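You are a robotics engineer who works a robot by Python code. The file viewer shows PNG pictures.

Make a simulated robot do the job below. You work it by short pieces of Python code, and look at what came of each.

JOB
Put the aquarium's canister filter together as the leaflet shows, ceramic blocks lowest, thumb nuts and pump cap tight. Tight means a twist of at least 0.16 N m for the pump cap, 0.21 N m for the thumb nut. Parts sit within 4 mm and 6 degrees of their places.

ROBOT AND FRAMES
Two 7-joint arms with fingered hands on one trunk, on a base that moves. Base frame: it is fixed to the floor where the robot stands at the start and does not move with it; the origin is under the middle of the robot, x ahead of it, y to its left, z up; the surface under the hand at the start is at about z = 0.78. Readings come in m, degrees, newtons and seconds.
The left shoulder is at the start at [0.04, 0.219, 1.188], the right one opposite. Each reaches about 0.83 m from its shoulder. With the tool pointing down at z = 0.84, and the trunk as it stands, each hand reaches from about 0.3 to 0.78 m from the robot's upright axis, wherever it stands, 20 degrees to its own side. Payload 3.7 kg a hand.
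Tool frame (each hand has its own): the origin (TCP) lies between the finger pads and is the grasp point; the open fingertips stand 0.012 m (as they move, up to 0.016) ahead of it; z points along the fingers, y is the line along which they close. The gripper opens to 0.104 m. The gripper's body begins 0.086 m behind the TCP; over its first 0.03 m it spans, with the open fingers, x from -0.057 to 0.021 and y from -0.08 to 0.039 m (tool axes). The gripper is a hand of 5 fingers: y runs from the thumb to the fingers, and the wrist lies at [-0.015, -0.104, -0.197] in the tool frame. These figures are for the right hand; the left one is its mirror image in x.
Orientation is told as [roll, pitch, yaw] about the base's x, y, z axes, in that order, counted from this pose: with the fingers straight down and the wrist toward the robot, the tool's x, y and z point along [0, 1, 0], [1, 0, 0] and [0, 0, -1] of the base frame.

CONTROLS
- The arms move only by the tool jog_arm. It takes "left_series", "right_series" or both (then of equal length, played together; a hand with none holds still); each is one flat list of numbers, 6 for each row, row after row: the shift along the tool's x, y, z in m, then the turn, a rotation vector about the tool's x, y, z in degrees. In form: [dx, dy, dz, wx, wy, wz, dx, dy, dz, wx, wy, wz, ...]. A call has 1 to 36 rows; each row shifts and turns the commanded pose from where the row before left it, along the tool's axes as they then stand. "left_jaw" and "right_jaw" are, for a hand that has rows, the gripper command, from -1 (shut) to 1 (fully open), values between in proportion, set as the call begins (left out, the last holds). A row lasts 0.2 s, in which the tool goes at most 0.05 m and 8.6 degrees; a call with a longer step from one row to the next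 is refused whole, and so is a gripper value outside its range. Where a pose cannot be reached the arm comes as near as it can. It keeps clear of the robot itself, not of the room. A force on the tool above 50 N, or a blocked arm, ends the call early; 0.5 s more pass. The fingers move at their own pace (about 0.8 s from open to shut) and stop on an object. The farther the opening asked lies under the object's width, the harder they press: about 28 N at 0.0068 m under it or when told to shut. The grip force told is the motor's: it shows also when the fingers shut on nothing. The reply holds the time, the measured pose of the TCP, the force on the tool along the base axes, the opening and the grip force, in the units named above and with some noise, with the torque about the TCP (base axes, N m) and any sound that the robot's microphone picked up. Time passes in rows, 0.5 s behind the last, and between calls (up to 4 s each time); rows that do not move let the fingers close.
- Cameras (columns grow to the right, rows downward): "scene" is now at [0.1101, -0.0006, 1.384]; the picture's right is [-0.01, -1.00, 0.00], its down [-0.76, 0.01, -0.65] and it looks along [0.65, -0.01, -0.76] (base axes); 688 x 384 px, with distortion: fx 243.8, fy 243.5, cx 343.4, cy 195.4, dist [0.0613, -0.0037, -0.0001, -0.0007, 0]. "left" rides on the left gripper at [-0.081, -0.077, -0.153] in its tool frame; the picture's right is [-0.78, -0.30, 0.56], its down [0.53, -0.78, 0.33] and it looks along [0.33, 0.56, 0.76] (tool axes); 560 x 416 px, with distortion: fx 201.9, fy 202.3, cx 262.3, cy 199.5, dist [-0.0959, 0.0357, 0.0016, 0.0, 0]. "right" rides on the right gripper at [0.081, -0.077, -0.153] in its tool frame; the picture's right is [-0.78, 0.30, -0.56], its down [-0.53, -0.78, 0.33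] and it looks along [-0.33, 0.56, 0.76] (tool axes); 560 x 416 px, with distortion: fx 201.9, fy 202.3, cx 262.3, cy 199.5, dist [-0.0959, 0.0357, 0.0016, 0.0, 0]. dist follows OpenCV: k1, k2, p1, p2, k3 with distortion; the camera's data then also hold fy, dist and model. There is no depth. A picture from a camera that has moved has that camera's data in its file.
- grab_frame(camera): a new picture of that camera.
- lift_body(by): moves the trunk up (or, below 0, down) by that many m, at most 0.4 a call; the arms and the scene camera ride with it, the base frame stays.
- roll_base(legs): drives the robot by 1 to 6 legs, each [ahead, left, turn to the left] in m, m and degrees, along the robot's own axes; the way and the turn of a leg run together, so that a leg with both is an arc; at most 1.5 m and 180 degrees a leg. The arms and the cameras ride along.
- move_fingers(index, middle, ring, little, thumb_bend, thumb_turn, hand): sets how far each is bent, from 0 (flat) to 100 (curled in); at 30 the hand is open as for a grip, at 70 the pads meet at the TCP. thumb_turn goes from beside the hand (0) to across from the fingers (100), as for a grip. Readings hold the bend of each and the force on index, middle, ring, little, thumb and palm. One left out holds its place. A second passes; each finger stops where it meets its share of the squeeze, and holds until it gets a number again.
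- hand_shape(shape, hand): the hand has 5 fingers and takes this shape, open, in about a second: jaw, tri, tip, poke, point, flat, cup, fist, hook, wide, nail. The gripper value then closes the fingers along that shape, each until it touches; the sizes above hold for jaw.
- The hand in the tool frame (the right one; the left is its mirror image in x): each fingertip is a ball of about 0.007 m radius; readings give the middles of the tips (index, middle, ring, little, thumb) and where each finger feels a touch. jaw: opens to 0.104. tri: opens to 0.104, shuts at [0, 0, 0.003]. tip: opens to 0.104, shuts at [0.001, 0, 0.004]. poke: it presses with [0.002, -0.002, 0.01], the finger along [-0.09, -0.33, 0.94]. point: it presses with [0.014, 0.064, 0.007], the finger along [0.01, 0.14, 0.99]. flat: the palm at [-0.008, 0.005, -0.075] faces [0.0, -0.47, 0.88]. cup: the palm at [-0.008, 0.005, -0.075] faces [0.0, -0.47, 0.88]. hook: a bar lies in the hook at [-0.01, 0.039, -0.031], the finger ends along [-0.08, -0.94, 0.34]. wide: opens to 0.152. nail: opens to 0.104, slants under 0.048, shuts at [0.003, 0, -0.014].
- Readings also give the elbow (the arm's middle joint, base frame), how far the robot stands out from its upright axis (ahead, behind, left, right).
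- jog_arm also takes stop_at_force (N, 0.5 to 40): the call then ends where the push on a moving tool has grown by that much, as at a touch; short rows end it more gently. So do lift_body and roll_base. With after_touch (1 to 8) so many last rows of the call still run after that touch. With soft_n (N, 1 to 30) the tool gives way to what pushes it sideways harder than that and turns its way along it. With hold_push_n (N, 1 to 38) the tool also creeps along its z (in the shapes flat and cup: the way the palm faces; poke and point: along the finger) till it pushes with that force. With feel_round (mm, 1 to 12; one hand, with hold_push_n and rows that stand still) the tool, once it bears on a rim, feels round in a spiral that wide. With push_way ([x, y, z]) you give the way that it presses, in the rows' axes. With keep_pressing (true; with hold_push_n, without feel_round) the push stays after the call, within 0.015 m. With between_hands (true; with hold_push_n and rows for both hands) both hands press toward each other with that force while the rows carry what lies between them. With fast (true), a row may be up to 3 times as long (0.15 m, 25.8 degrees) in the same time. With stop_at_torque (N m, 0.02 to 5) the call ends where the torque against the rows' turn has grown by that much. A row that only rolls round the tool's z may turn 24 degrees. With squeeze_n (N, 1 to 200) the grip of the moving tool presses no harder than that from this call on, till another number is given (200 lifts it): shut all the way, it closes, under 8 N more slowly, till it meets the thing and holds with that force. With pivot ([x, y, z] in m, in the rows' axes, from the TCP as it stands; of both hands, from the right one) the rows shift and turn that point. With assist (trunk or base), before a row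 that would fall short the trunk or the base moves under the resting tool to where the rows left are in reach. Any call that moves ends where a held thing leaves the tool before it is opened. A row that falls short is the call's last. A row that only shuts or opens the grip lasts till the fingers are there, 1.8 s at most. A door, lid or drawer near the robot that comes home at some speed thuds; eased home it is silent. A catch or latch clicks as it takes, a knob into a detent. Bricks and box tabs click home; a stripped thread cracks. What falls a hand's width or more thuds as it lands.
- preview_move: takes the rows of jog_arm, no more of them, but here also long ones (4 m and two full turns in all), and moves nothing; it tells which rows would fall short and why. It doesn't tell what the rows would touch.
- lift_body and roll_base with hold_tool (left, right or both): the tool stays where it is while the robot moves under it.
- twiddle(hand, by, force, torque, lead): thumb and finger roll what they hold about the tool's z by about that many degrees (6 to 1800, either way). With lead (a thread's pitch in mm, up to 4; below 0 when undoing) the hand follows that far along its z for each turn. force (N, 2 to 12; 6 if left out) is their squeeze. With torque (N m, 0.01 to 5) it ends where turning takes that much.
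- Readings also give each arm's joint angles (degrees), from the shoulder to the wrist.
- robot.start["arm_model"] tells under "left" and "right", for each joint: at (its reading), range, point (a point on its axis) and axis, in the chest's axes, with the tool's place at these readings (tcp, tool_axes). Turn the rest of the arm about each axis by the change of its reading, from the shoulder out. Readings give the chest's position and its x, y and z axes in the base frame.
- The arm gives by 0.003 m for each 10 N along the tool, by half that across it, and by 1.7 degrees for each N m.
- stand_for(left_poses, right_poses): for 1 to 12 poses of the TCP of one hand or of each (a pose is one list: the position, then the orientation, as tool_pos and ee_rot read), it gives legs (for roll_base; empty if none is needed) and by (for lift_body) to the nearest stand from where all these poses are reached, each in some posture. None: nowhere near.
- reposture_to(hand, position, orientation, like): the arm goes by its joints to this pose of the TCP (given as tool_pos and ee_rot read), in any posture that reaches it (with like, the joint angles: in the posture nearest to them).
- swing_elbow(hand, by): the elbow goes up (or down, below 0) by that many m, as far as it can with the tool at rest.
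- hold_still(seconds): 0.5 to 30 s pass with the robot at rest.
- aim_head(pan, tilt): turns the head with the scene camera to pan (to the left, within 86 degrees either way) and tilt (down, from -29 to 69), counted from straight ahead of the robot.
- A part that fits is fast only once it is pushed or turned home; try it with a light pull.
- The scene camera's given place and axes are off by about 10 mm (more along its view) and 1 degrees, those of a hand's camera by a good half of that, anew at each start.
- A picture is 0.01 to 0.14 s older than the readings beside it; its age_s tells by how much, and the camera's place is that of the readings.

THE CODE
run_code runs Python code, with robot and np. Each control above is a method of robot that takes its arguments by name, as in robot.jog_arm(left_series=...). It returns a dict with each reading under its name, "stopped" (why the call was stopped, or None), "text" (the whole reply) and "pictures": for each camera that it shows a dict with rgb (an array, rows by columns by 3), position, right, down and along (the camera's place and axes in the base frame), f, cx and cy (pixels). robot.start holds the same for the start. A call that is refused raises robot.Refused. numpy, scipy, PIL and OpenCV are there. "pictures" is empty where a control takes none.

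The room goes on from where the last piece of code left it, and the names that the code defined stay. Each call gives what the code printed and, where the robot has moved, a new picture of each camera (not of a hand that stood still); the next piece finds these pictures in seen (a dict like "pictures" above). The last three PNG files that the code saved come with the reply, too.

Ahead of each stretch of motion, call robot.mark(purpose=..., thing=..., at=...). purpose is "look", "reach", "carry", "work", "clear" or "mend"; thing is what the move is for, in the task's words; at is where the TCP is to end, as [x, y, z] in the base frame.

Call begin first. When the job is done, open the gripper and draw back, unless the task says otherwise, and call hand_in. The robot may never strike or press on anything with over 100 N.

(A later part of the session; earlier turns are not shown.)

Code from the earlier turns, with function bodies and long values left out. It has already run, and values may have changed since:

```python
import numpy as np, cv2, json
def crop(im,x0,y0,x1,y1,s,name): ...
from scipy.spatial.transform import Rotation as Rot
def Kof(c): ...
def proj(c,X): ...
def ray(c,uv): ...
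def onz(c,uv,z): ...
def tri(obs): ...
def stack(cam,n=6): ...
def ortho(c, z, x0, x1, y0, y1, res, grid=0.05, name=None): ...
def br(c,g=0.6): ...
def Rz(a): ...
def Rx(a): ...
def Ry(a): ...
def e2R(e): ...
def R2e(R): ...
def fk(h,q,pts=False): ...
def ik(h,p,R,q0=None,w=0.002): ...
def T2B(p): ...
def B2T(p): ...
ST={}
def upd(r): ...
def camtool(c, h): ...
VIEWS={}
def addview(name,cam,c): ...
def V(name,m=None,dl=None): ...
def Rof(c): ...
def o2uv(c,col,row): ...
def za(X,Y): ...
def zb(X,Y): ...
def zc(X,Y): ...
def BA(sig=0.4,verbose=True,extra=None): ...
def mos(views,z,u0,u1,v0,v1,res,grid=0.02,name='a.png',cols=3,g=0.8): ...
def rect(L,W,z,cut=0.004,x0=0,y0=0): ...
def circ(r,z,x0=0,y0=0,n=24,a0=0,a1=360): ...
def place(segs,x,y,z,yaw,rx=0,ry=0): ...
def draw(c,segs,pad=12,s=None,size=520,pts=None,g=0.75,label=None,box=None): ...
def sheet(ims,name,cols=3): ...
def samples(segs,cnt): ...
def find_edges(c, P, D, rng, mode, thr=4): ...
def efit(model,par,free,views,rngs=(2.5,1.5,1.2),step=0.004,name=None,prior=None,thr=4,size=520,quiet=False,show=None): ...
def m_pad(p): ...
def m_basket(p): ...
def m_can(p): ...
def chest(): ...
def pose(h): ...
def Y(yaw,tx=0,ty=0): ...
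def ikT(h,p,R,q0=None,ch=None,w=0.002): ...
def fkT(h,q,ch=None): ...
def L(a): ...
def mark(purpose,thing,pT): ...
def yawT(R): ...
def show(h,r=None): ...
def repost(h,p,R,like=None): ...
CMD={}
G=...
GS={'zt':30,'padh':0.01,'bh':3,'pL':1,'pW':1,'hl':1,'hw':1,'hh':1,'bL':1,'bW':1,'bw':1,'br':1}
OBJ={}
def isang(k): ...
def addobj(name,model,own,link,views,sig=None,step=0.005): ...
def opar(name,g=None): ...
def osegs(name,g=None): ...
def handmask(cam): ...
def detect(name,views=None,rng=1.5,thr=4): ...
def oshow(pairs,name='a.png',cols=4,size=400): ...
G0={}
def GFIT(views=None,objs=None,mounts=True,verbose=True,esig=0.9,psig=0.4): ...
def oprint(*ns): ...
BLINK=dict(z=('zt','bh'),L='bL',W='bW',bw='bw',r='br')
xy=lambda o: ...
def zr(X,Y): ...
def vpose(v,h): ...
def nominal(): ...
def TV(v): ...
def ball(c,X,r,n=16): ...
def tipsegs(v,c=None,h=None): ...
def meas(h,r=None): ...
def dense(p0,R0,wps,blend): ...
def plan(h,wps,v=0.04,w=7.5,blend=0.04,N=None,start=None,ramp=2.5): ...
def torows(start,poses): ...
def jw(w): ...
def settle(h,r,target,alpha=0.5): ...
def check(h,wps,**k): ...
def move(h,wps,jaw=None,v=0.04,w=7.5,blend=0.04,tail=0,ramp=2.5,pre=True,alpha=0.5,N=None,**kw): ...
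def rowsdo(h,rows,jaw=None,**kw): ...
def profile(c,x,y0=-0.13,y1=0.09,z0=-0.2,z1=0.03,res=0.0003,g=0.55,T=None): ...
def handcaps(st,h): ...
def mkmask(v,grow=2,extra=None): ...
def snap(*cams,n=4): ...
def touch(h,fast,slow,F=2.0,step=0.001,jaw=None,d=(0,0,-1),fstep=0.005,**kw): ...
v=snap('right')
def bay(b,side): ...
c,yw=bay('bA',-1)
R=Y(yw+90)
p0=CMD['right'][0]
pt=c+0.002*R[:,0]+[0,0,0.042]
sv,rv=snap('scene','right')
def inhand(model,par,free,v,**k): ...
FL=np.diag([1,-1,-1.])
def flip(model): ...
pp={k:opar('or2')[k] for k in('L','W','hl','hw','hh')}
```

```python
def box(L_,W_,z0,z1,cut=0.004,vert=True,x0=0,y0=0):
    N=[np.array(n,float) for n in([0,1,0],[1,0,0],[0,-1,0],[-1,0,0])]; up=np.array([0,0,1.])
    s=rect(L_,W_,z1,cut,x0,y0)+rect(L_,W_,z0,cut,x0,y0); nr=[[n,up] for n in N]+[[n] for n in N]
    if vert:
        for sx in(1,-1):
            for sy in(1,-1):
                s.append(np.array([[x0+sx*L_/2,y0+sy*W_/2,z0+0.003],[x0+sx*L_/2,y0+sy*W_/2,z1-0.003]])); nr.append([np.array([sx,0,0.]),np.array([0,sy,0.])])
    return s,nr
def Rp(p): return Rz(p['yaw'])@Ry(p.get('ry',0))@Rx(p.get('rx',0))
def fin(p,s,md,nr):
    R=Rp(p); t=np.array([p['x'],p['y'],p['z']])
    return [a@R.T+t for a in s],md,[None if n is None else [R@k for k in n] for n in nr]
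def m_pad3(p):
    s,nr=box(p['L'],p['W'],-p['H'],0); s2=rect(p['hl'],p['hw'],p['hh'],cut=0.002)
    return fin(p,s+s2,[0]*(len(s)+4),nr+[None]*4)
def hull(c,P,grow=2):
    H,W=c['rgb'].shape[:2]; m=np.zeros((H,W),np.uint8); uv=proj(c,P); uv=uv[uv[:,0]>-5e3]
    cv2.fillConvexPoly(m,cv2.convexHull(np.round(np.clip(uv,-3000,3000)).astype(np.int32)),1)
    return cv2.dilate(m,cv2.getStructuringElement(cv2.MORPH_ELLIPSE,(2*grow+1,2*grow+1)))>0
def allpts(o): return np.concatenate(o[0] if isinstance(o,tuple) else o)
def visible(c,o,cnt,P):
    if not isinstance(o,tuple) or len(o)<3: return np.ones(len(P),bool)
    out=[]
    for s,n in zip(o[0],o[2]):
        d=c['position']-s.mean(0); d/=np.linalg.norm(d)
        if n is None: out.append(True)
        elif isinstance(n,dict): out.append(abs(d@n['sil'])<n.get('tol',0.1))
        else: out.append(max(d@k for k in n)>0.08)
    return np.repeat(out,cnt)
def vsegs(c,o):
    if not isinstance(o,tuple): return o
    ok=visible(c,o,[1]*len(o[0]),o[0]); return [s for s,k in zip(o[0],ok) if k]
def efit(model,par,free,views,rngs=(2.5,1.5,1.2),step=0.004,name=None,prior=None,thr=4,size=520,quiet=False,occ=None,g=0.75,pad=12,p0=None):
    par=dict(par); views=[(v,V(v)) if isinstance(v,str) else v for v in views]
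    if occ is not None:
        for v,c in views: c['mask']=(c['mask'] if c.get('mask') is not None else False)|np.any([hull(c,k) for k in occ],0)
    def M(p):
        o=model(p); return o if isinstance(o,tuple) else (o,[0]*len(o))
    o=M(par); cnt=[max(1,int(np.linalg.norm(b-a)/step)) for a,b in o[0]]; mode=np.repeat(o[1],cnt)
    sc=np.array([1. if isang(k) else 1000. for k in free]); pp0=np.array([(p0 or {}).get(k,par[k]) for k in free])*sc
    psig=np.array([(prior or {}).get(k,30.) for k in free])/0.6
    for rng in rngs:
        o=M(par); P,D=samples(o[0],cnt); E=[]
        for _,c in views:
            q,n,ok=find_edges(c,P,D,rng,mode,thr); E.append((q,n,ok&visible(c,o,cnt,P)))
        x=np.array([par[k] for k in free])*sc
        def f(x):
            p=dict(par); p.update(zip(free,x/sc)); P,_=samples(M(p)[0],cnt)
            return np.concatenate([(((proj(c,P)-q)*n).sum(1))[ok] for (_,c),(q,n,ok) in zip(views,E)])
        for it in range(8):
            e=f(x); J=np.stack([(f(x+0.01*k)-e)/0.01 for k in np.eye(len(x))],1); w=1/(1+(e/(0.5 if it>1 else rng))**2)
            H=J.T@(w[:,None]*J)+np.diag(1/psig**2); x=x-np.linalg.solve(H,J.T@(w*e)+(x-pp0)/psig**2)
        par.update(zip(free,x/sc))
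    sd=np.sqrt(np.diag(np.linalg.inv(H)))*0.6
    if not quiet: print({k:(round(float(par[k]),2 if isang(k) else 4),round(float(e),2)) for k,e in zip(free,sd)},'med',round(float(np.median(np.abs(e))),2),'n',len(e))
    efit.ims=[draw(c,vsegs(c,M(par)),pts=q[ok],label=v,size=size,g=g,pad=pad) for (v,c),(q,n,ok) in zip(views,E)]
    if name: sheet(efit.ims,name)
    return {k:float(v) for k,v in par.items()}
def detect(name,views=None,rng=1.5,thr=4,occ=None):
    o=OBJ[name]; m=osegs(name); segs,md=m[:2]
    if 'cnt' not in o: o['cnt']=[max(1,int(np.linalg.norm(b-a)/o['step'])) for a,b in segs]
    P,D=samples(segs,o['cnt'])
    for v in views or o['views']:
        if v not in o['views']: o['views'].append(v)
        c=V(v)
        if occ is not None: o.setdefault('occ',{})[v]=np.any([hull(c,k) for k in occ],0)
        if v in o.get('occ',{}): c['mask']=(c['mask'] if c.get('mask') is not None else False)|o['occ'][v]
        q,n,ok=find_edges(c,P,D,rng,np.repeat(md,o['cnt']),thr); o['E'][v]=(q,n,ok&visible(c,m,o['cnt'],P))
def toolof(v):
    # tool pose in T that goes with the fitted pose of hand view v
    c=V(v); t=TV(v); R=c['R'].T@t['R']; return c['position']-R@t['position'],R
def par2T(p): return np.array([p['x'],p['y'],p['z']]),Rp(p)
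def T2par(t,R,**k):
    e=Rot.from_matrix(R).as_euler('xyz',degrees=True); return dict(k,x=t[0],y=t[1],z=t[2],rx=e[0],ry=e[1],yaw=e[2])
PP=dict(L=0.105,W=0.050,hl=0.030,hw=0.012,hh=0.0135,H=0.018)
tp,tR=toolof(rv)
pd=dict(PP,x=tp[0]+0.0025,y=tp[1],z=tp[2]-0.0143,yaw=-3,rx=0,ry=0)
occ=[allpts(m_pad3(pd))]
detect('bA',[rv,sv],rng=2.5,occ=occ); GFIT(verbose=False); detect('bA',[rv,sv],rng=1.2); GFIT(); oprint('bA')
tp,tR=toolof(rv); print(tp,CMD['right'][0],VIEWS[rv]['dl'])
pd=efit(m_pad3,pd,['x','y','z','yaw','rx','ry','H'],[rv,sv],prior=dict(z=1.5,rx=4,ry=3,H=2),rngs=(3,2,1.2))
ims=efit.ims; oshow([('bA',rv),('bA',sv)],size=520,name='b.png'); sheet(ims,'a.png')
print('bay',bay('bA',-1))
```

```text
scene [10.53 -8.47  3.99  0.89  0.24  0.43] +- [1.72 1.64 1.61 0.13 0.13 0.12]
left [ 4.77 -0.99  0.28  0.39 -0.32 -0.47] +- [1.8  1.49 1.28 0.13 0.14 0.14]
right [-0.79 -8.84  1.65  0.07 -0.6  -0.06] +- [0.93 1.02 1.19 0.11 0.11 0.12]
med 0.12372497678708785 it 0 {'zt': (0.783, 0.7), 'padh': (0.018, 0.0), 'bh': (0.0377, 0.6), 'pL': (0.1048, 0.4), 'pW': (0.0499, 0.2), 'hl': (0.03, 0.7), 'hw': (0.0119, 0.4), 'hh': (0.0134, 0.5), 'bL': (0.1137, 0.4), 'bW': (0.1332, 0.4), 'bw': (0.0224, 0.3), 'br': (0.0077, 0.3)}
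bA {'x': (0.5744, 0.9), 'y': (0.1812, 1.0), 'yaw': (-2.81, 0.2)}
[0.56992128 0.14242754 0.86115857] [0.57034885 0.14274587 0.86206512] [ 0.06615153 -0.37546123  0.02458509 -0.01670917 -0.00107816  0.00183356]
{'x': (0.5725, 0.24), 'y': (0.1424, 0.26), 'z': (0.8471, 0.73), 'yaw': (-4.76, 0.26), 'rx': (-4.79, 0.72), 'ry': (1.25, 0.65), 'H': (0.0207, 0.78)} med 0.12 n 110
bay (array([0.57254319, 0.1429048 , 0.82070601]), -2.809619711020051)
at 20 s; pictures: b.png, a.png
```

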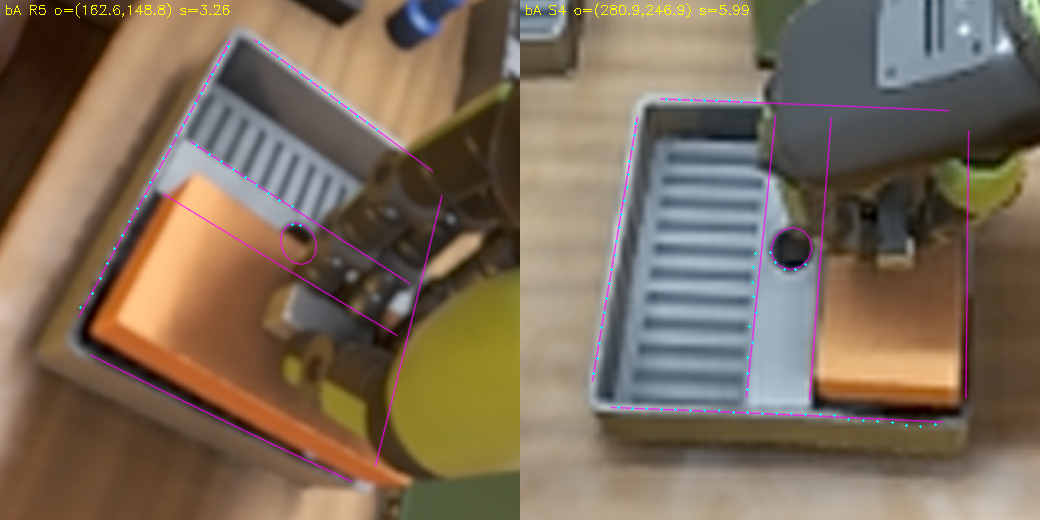

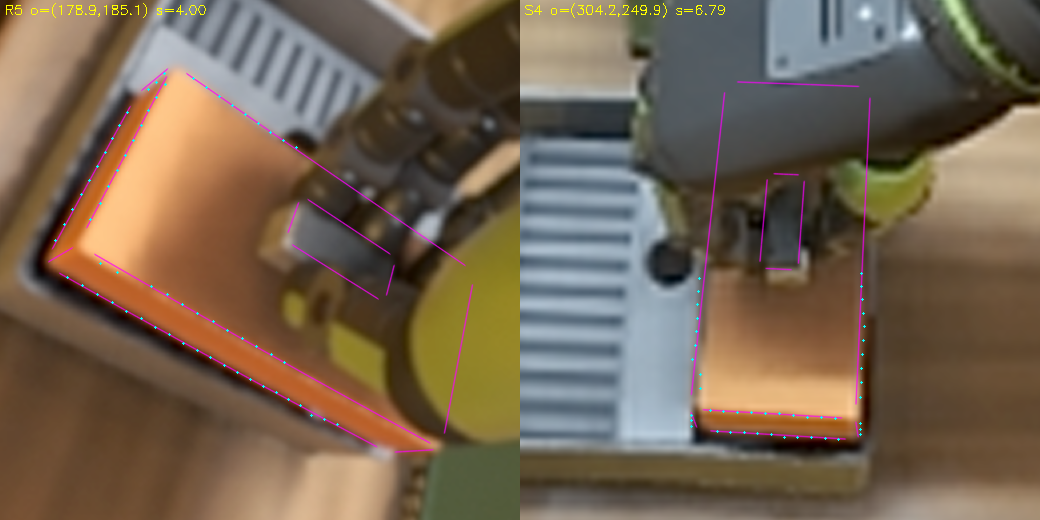

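```python
def retarget(tool,obj,goal):
    # tool pose that brings obj (t,R) to goal (t,R)
    D=goal[1]@obj[1].T; return goal[0]+D@(tool[0]-obj[0]),D@tool[1]
def line(p0,R,stages,d=(0,0,-1)):
    out=[];p=np.array(p0,float);d=np.array(d,float)
    for dist,step in stages:
        n=max(1,int(np.ceil(dist/step-1e-6)))
        for i in range(n): p=p+d*dist/n; out.append((p.copy(),R))
    return out
def run(h,ps,jaw=None,alpha=0.5,pre=True,**kw):
    rows=torows(CMD[h],ps); assert len(rows)<=36,len(rows)
    if pre:
        t=robot.preview_move(**{h+'_series':L(rows)})['text']
        if not t.startswith('every row is in reach'): print('NOT MOVED:',t); raise RuntimeError('preview')
    a={h+'_series':L(rows)}
    if jaw is not None: a[h+'_jaw']=jw(jaw)
    r=upd(robot.jog_arm(**a,**kw)); show(h,r); settle(h,r,ps[-1],alpha); return r
c,yw=bay('bA',-1)
CMD['right']=toolof(rv)
pt,Rt=retarget(CMD['right'],par2T(pd),(np.r_[c[:2],0.845],Rz(yw)))
print(pt,yawT(Rt))
ps=plan('right',[(pt,Rt)],w=2.5,ramp=0)+line(pt,Rt,[(0.008,0.002),(0.02,0.004),(0.016,0.0013)])
mark('carry','ceramic block',ps[-1][0])
r=run('right',ps,stop_at_force=2.0)
sv,rv=snap('scene','right')
crop(VIEWS[sv]['rgb'],280,240,400,330,7,'b.png');crop(VIEWS[rv]['rgb'],150,130,350,320,5,'a.png')
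```

```text
[0.56961919 0.1417132  0.85893208] [-1.1 -4.7 89.3]
right t 25.1 p [0.5704 0.1413 0.8184] rpy [-1.5 -4.6 89.1] F [0.7 0.2 0.3] M [0.03 0.02 0.04] w 0.005 g 16.4 ff [9.6, 6.5, 0.0, 0.0, 15.8, 0.1] bend [68.0, 69.0, 71.0, 71.0, 67.0, 100.0]
   q [43.0, 40.3, -73.5, 120.1, 63.8, -52.9, -20.0] elbow [ 0.48  -0.256  1.003] chest [0.2628 0.1545 1.1867] stopped: stopped in row 25 (right hand): the force on the tool changed by as much as was asked; the commanded pose now lies on the row's line, as far along as the tool got
    right_touch : [[0.006, 0.0052, 0.0039], [-0.0112, 0.0042, 0.0026], None, None, [-0.0019, -0.0069, 0.0034]]
    right joints allow a turn about the tool's z of : [130.0, -200.0]
    stopped in row 25 (right hand) : the force on the tool changed by as much as was asked; the commanded pose now lies on the row's line, as far along as the tool got
   err mm [ 0.9 -0.5  3.6] deg [-0.15 -0.33 -0.15]
views ['S5', 'R6']
at 25 s; pictures: scene, right, b.png, a.png
```

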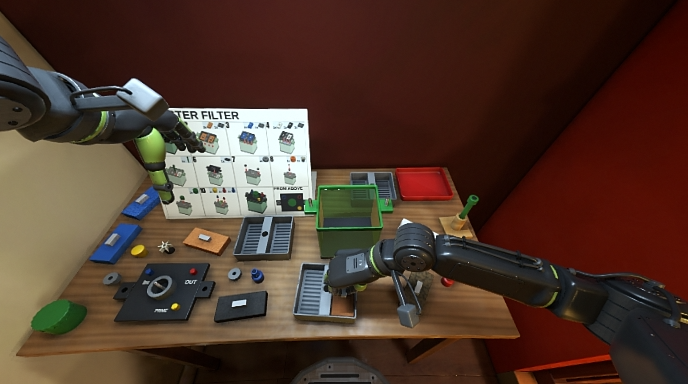

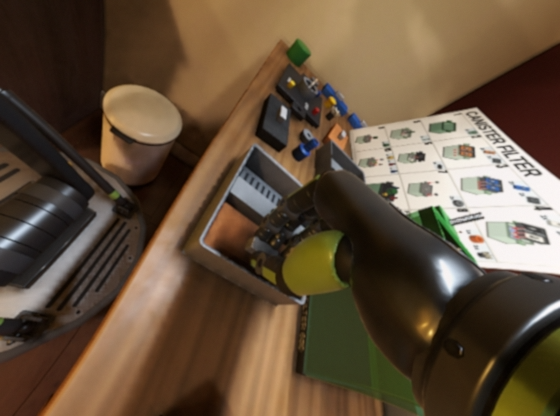

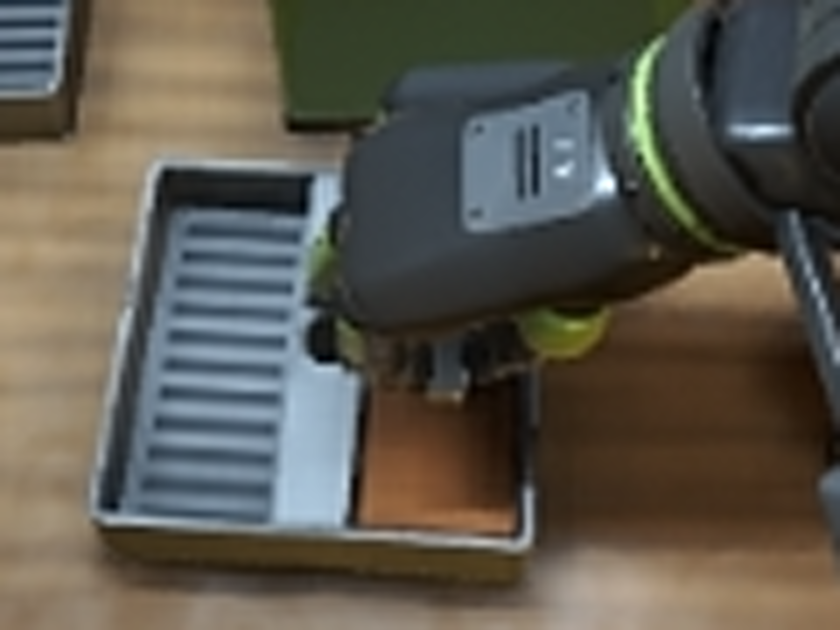

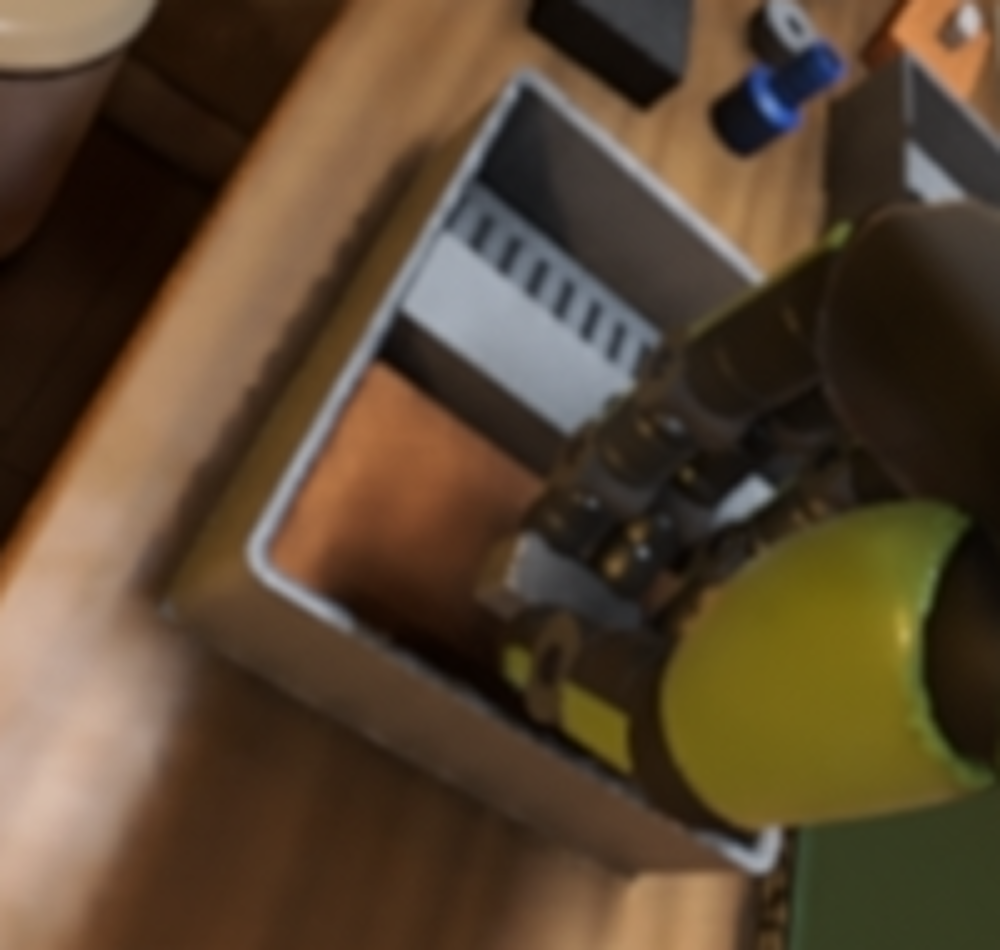

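```python
def run2(pl,pr,jl=None,jr=None,**kw):
    n=max(len(pl),len(pr)); pl=pl+[pl[-1]]*(n-len(pl)); pr=pr+[pr[-1]]*(n-len(pr)); assert n<=36,n
    a=dict(left_series=L(torows(CMD['left'],pl)),right_series=L(torows(CMD['right'],pr)))
    t=robot.preview_move(**a)['text']
    if not t.startswith('every row is in reach'): print('NOT MOVED:',t); raise RuntimeError('preview')
    if jl is not None: a['left_jaw']=jw(jl)
    if jr is not None: a['right_jaw']=jw(jr)
    r=upd(robot.jog_arm(**a,**kw)); show('left',r); settle('left',r,pl[-1]); show('right'); settle('right',r,pr[-1]); return r
def hold(h,n): return [CMD[h]]*n
p0,R0_=CMD['right']
WAITR=(np.array([0.66,-0.10,0.95]),Y(65))
pr=hold('right',4)+line(p0,R0_,[(0.004,0.004),(0.012,0.012)],d=(0,0,1))
pr+=plan('right',[(p0+[0,0,0.08],R0_,0.04),WAITR],start=pr[-1])
o=opar('or1'); Rg=Y(o['yaw']-90); pg=np.array([o['x'],o['y'],o['z']])-0.002*Rg[:,0]
CMD['left']=meas('left')
pl=plan('left',[(pg+[0,0,0.10],Rg),(pg+[0,0,0.04],Rg)],N=len(pr))
mark('clear','ceramic block',WAITR[0])
r=run2(pl,pr,jl=0.026,jr=0.017)
sv,lv,rv=snap('scene','left','right')
sheet([draw(V(lv),osegs('or1')[0],size=520),draw(V(sv),osegs('bA')[0],size=520),draw(V(rv),osegs('white')[0],size=520)],'a.png')
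```

```text
left t 29.7 p [0.714  0.5052 0.8426] rpy [ -0.    0.2 -17.6] F [ 1.6  0.3 -0.7] M [ 0.01 -0.01  0.01] w 0.0256 g 0.1 ff [0.0, 0.0, 0.1, 0.0, 0.0, 0.1] bend [60.0, 60.0, 60.0, 60.0, 60.0, 100.0]
   q [33.9, 75.7, -53.6, 108.2, 60.7, -40.8, 19.2] elbow [0.365 0.678 1.115] chest [0.2627 0.1553 1.1856] stopped: None
    left joints allow a turn about the tool's z of : [180.0, -150.0]
    right joints allow a turn about the tool's z of : [160.0, -170.0]
   err mm [ 0.7 -0.2  1.5] deg [0.05 0.2  0.23]
right t 29.7 p [ 0.661  -0.0981  0.9492] rpy [-0.2 -0.2 65.4] F [0.2 0.6 0.3] M [0.01 0.01 0.  ] w 0.0154 g 0.1 ff [0.1, 0.1, 0.0, 0.0, 0.0, 0.1] bend [63.0, 63.0, 63.0, 63.0, 64.0, 100.0]
   q [50.8, 74.2, -52.7, 115.9, 99.2, -60.8, -31.7] elbow [ 0.387 -0.364  1.134] chest [0.2627 0.1553 1.1856] stopped: None
   err mm [ 1.7  1.6 -0.8] deg [ 0.16 -0.22  0.41]
views ['S6', 'L3', 'R7']
at 30 s; pictures: scene, right, left, a.png
```

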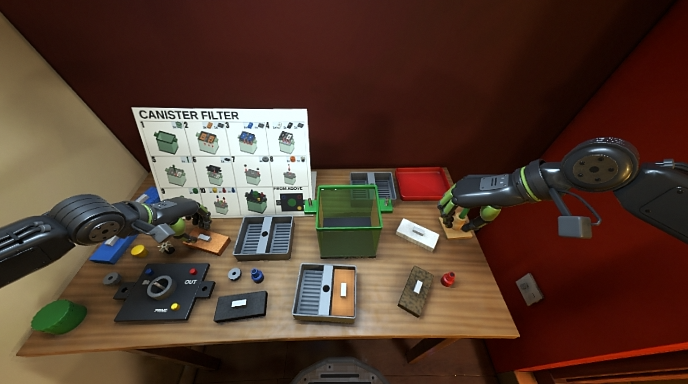

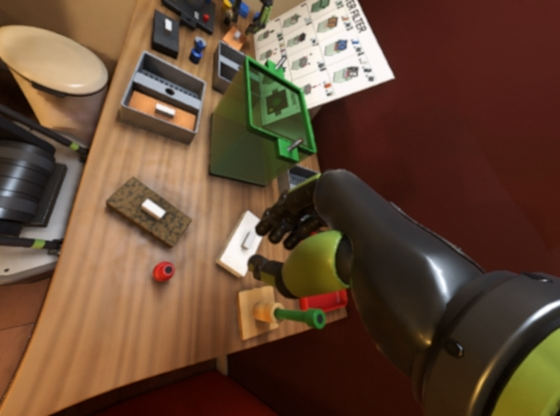

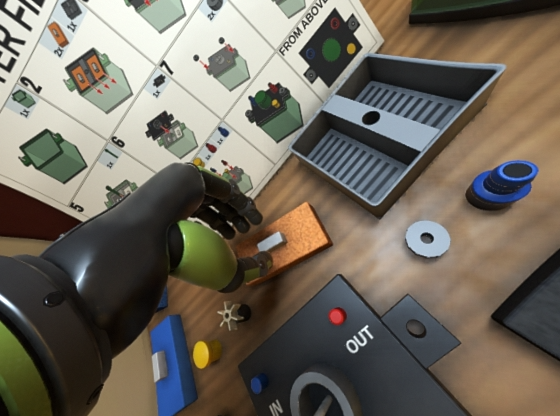

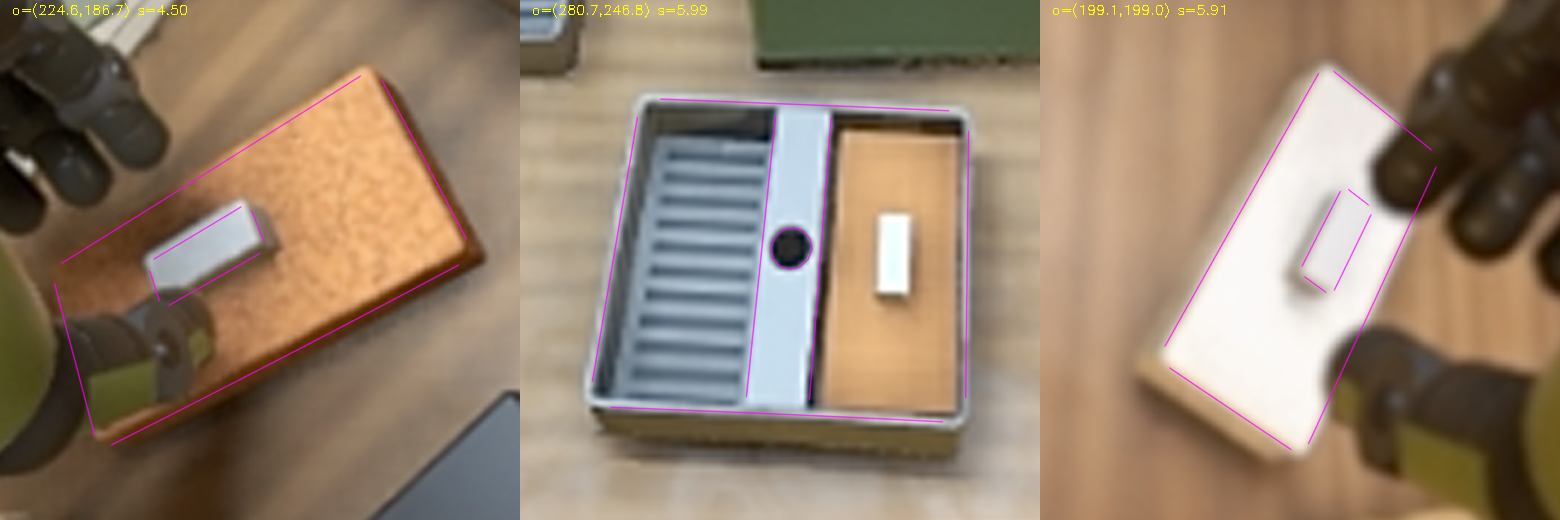

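```python
PALM={'right':np.array([[318,172],[345,167],[440,235],[478,270],[530,268],[560,280],[560,416],[412,416],[400,372],[362,340],[348,295],[330,226],[312,205]]),
      'left':np.array([[202,166],[178,160],[90,218],[50,256],[0,252],[0,416],[88,416],[112,362],[165,300],[172,270],[175,222],[205,195]])}
_mk=mkmask
def mkmask(v,grow=2):
    m=_mk(v,grow); d=VIEWS[v]
    if d['cam'] in PALM: cv2.fillPoly(m,[PALM[d['cam']].astype(np.int32)],1); d['mask']=m>0
    return m
for v in(lv,rv): mkmask(v)
G['padh']=G0['padh']=0.020; G0['zt']=0.781; G['zt']-=0.002; G['bh']+=0.002; G0['bh']=0.040
addobj('bA2',m_basket,xy(opar('bA')),BLINK,[])
def pick(name,v,guess=None,r=0.006,z=None): pass
for rg in(2.5,1.2):
    detect('or1',[lv],rng=rg);detect('bB',[lv,sv],rng=rg);detect('white',[rv,sv],rng=rg);detect('bA2',[sv,rv],rng=rg);detect('black',[sv],rng=rg); GFIT(verbose=rg<2)
oprint(*OBJ); oshow([('or1',lv),('bB',lv),('bA2',sv),('bA2',rv)],size=400)
crop(VIEWS[lv]['rgb'],0,0,390,230,4,'b.png'); crop(VIEWS[lv]['rgb'],140,140,560,416,3.5,'c.png')
o=opar('or1'); tp,tR=toolof(lv); print('tab in tool',(np.array([o['x'],o['y'],o['z']])-tp)@tR,tp,CMD['left'][0])
```

```text
scene [11.13 -8.41  4.25  0.85  0.24  0.36] +- [1.64 1.57 1.49 0.12 0.12 0.11]
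left [ 5.97 -1.19 -0.36  0.34 -0.22 -0.51] +- [1.51 1.31 1.19 0.12 0.12 0.13]
right [-0.92 -8.33  1.96  0.06 -0.66 -0.1 ] +- [0.9  0.96 1.13 0.1  0.1  0.12]
med 0.12235662015645594 it 7 {'zt': (0.781, 0.7), 'padh': (0.02, 0.0), 'bh': (0.0396, 0.5), 'pL': (0.1048, 0.4), 'pW': (0.0498, 0.2), 'hl': (0.03, 0.7), 'hw': (0.0119, 0.3), 'hh': (0.0134, 0.4), 'bL': (0.1136, 0.3), 'bW': (0.1333, 0.4), 'bw': (0.0224, 0.3), 'br': (0.0077, 0.3)}
or1 {'x': (0.7154, 1.5), 'y': (0.5068, 1.4), 'yaw': (72.27, 0.5)}
or2 {'x': (0.5925, 0.7), 'y': (-0.1655, 0.7), 'yaw': (-5.79, 0.3)}
black {'x': (0.5492, 1.2), 'y': (0.3712, 1.2), 'yaw': (-83.51, 0.4)}
white {'x': (0.7319, 0.7), 'y': (-0.0635, 0.8), 'yaw': (58.74, 0.5)}
bA {'x': (0.5749, 0.9), 'y': (0.1808, 0.9), 'yaw': (-2.87, 0.2)}
bB {'x': (0.7195, 1.2), 'y': (0.3498, 1.1), 'yaw': (0.88, 0.3)}
bC {'x': (0.8924, 1.1), 'y': (0.0511, 1.0), 'yaw': (0.21, 0.5)}
bA2 {'x': (0.5753, 1.0), 'y': (0.1816, 1.1), 'yaw': (-3.46, 0.5)}
tab in tool [0.00202707 0.00073821 0.04140751] [0.71423406 0.50507721 0.84243515] [0.71413054 0.50529015 0.84172871]
at 30 s; pictures: a.png, b.png, c.png
```

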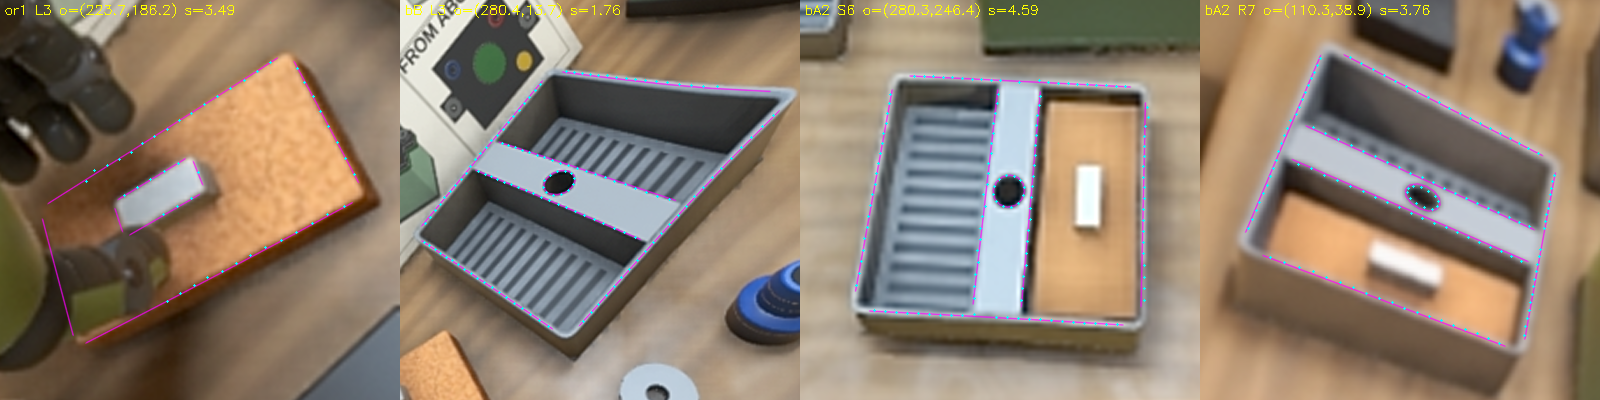

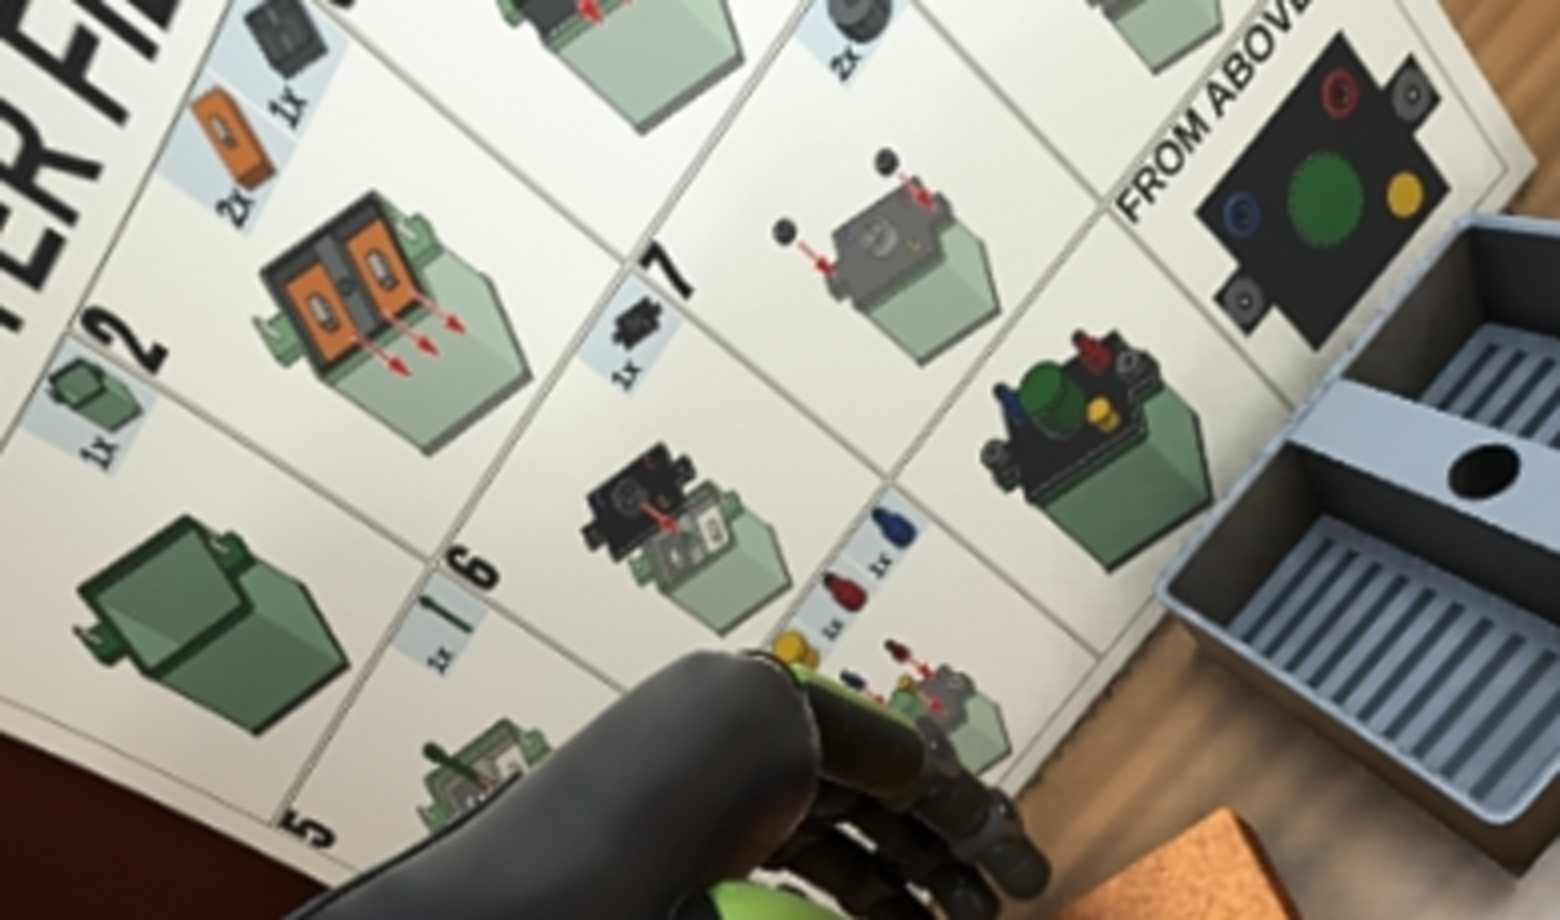

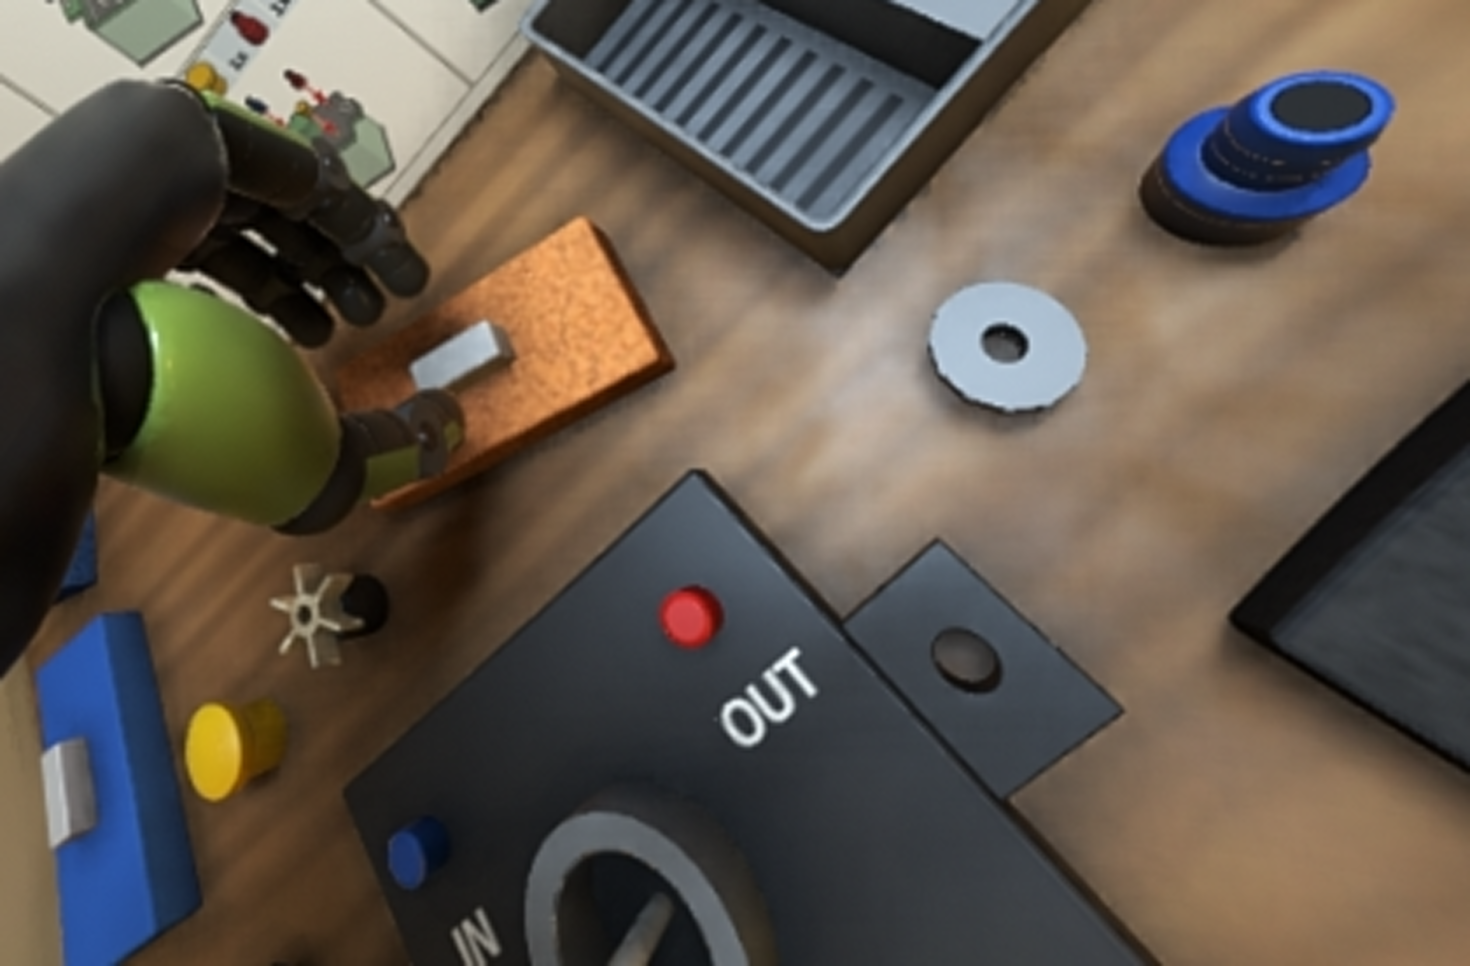

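```python
def close(h,sq,n=1,**kw):
    r=upd(robot.jog_arm(**{h+'_series':[0.]*6*n,h+'_jaw':-1.0},squeeze_n=sq,**kw)); show(h,r); print('   tips',ST[h+'_fingertips']); return r
o=opar('or1'); Rg=Y(o['yaw']-90); pg=np.array([o['x'],o['y'],0.8143])-0.002*Rg[:,0]+0.001*Rg[:,1]
mark('reach','ceramic block',pg)
ps=plan('left',[(pg+[0,0,0.004],Rg)],v=0.005,ramp=0)+line(pg+[0,0,0.004],Rg,[(0.004,0.002)])
r=run('left',ps,stop_at_force=2.5)
if not r['stopped']: r=close('left',16)
```

```text
left t 31.4 p [0.715  0.5044 0.815 ] rpy [  0.2  -0.2 -17.6] F [ 0.5 -0.5  0. ] M [ 0.05 -0.03  0.05] w 0.0256 g 0.1 ff [0.0, 0.0, 0.0, 0.0, 0.1, 0.0] bend [60.0, 60.0, 60.0, 60.0, 60.0, 100.0]
   q [31.5, 73.4, -54.5, 105.6, 57.2, -37.7, 20.1] elbow [0.365 0.672 1.102] chest [0.2628 0.1553 1.1856] stopped: None
    left joints allow a turn about the tool's z of : [180.0, -150.0]
   err mm [-0.5  0.1  1.2] deg [ 0.07 -0.25  0.09]
left t 32.8 p [0.7148 0.5045 0.8147] rpy [  0.2  -0.2 -17.6] F [-0.7  0.3  0.6] M [ 0.01 -0.01  0.  ] w 0.0071 g 16.3 ff [9.2, 4.9, 0.1, 0.0, 14.2, 0.1] bend [67.0, 67.0, 71.0, 71.0, 67.0, 100.0]
   q [31.5, 73.4, -54.5, 105.5, 57.2, -37.6, 20.0] elbow [0.367 0.673 1.102] chest [0.2626 0.1553 1.1856] stopped: None
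    left_mean force : [0.06, -0.17, 0.04]
    left_touch : [[-0.0055, 0.0067, 0.0038], [0.0119, 0.0053, 0.0041], None, None, [0.0, -0.0047, 0.0031]]
    right_mean force : [-0.09, -0.01, -0.23]
    left joints allow a turn about the tool's z of : [180.0, -150.0]
   tips [[-0.0045, 0.0109, 0.0044], [0.0122, 0.011, 0.0049], [0.0271, 0.0055, 0.0002], [0.0429, 0.0072, -0.0114], [-0.0005, -0.01, 0.0015]]
at 33 s; pictures: scene, left
```

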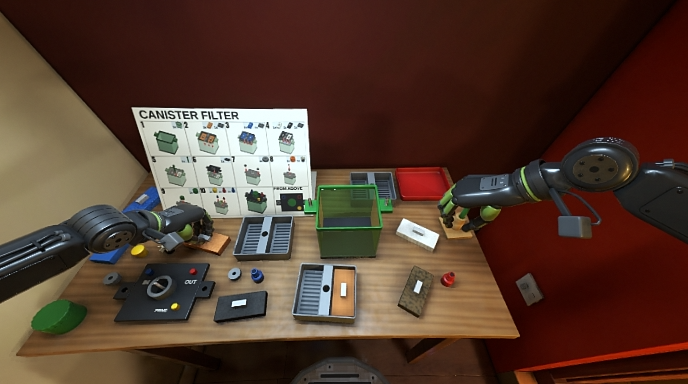

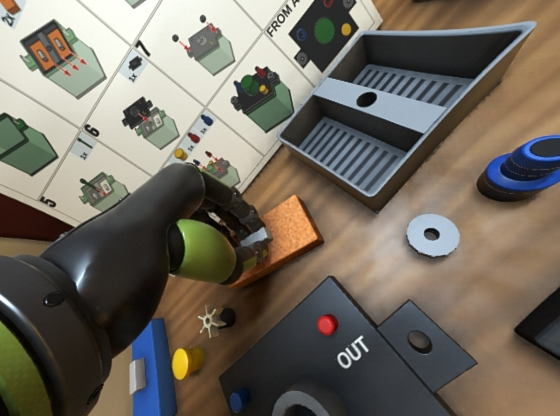

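```python
LG=snap('left')
c,yw=bay('bA2',+1); R=Y(yw-90); p0,R0_=CMD['left']
pt=c-0.002*R[:,0]+[0,0,0.044]
mark('carry','ceramic block',pt-[0,0,0.046])
r=move('left',[(p0+[0,0,0.075],R0_,0.035),(pt+[0,0,0.03],R,0.03),(pt,R)])
sv,lv=snap('scene','left')
PP['H']=0.020
def heldpad(h,hv,sv,b,yaw,dz=0.0138,views=None):
    tp,tR=toolof(hv)
    pd=dict(PP,x=tp[0]+0.002,y=tp[1],z=tp[2]-dz,yaw=yaw,rx=0,ry=0); occ=[allpts(m_pad3(pd))]
    for rg in(2.5,1.2): detect(b,[hv,sv],rng=rg,occ=occ); GFIT(verbose=False)
    oprint(b); tp,tR=toolof(hv); print('tool',tp,CMD[h][0],VIEWS[hv]['dl'].round(2))
    pd=efit(m_pad3,pd,['x','y','z','yaw','rx','ry'],views or [hv,sv],prior=dict(z=1.0,rx=4,ry=3),p0=dict(z=tp[2]-dz),rngs=(3.5,2,1.2),size=400)
    ims=efit.ims+[draw(V(v),osegs(b)[0],pts=OBJ[b]['E'][v][0][OBJ[b]['E'][v][2]],size=400,label=v) for v in(hv,sv)]
    sheet(ims,'a.png',cols=4); return pd
pd=heldpad('left',lv,sv,'bA2',yw); print(bay('bA2',1))
```

```text
views ['L4']
left t 37.1 p [0.5746 0.2199 0.8647] rpy [  0.    0.  -93.6] F [-0.3 -0.  -1.2] M [-0.01  0.02  0.01] w 0.0053 g 16.1 ff [8.8, 4.8, 0.1, 0.1, 13.3, 0.1] bend [67.0, 67.0, 71.0, 71.0, 67.0, 100.0]
   q [46.5, 46.3, -65.7, 124.2, 76.7, -64.2, -26.7] elbow [0.474 0.593 1.034] chest [0.2628 0.1543 1.1858] stopped: None
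    left_touch : [[-0.0059, 0.0056, 0.0044], [0.0112, 0.0067, 0.0042], None, None, [0.0001, -0.0059, 0.0035]]
    left joints allow a turn about the tool's z of : [190.0, -90.0]
   err mm [-1.  -0.3  0.3] deg [ 0.01  0.   -0.12]
views ['S7', 'L5']
bA2 {'x': (0.5753, 0.6), 'y': (0.1815, 0.7), 'yaw': (-3.21, 0.3)}
tool [0.57459585 0.21934642 0.86504658] [0.57506819 0.21977495 0.86474839] [-0.   -0.01  0.05 -0.   -0.   -0.  ]
{'x': (0.5781, 0.16), 'y': (0.2199, 0.19), 'z': (0.851, 0.55), 'yaw': (-3.41, 0.23), 'rx': (4.15, 0.56), 'ry': (0.18, 0.57)} med 0.19 n 113
(array([0.57745361, 0.21976123, 0.82061499]), -3.21414154002953)
at 37 s; pictures: scene, left, a.png
```

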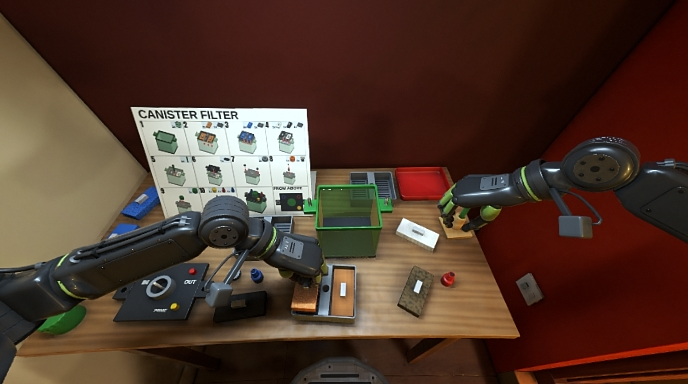

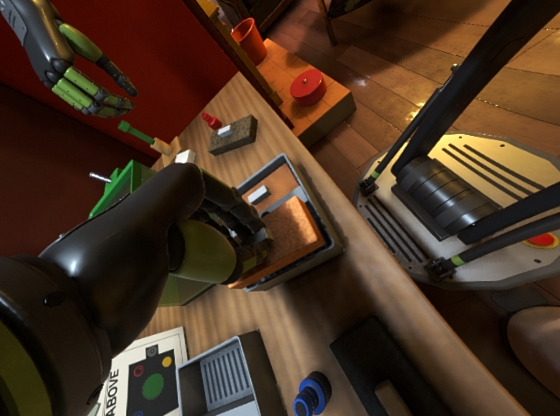

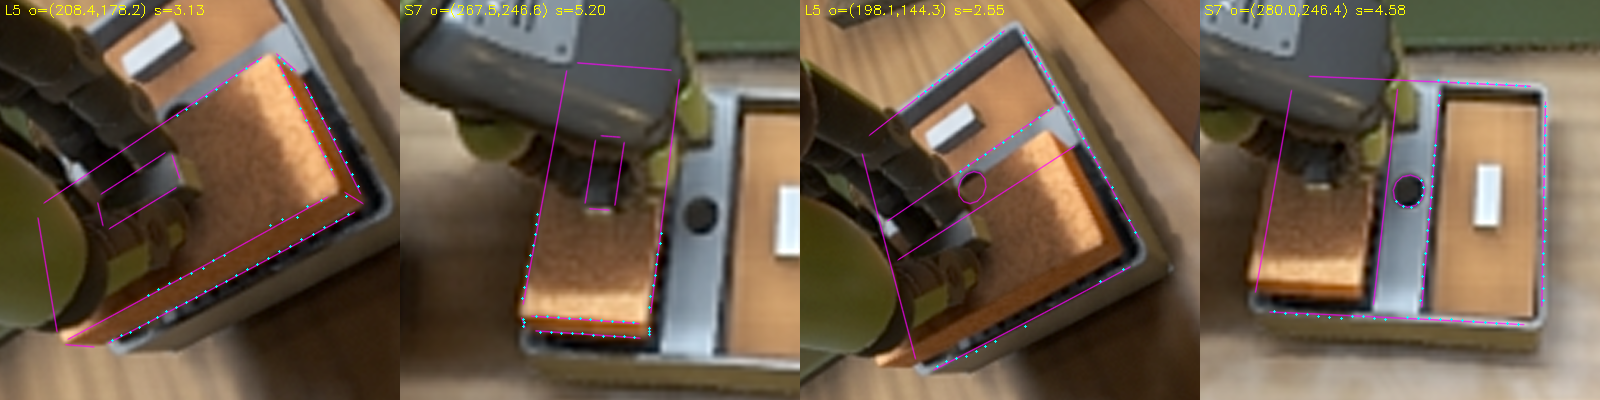

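```python
def setpad(h,hv,pd,b,side,what):
    c,yw=bay(b,side); CMD[h]=toolof(hv)
    pt,Rt=retarget(CMD[h],par2T(pd),(np.r_[c[:2],0.845],Rz(yw))); print(pt,yawT(Rt))
    ps=plan(h,[(pt,Rt)],w=2.5,v=0.005,ramp=0)+line(pt,Rt,[(0.008,0.0027),(0.028,0.005),(0.008,0.0013)])
    mark('carry',what,ps[-1][0])
    r=run(h,ps,stop_at_force=2.0); print('pad top at',0.845+CMD[h][0][2]-pt[2]); return r
r=setpad('left',lv,pd,'bA2',1,'ceramic block')
sv,lv=snap('scene','left')
crop(VIEWS[lv]['rgb'],190,130,380,310,5,'a.png')
```

```text
[0.57395827 0.22022506 0.85908816] [  0.2  -4.1 -93.4]
left t 41.0 p [0.5743 0.2206 0.8186] rpy [  0.2  -4.  -93.2] F [-0.2  0.7 -0.5] M [-0.01  0.01 -0.01] w 0.0061 g 15.9 ff [8.3, 6.5, 0.1, 0.1, 13.8, 0.0] bend [67.0, 67.0, 71.0, 71.0, 67.0, 100.0]
   q [39.5, 47.7, -66.7, 119.3, 76.4, -55.6, -35.6] elbow [0.453 0.598 1.014] chest [0.2627 0.1543 1.1858] stopped: stopped in row 17 (left hand): the force on the tool changed by as much as was asked; the commanded pose now lies on the row's line, as far along as the tool got
    left_touch : [[-0.0046, 0.006, 0.0039], [0.0111, 0.0064, 0.0037], None, None, [0.0001, -0.0068, 0.0036]]
    left joints allow a turn about the tool's z of : [230.0, -140.0]
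    stopped in row 17 (left hand) : the force on the tool changed by as much as was asked; the commanded pose now lies on the row's line, as far along as the tool got
   err mm [0.4 0.8 3.8] deg [ 0.12 -0.03  0.15]
pad top at 0.8048180844998205
views ['S8', 'L6']
at 41 s; pictures: scene, left, a.png
```

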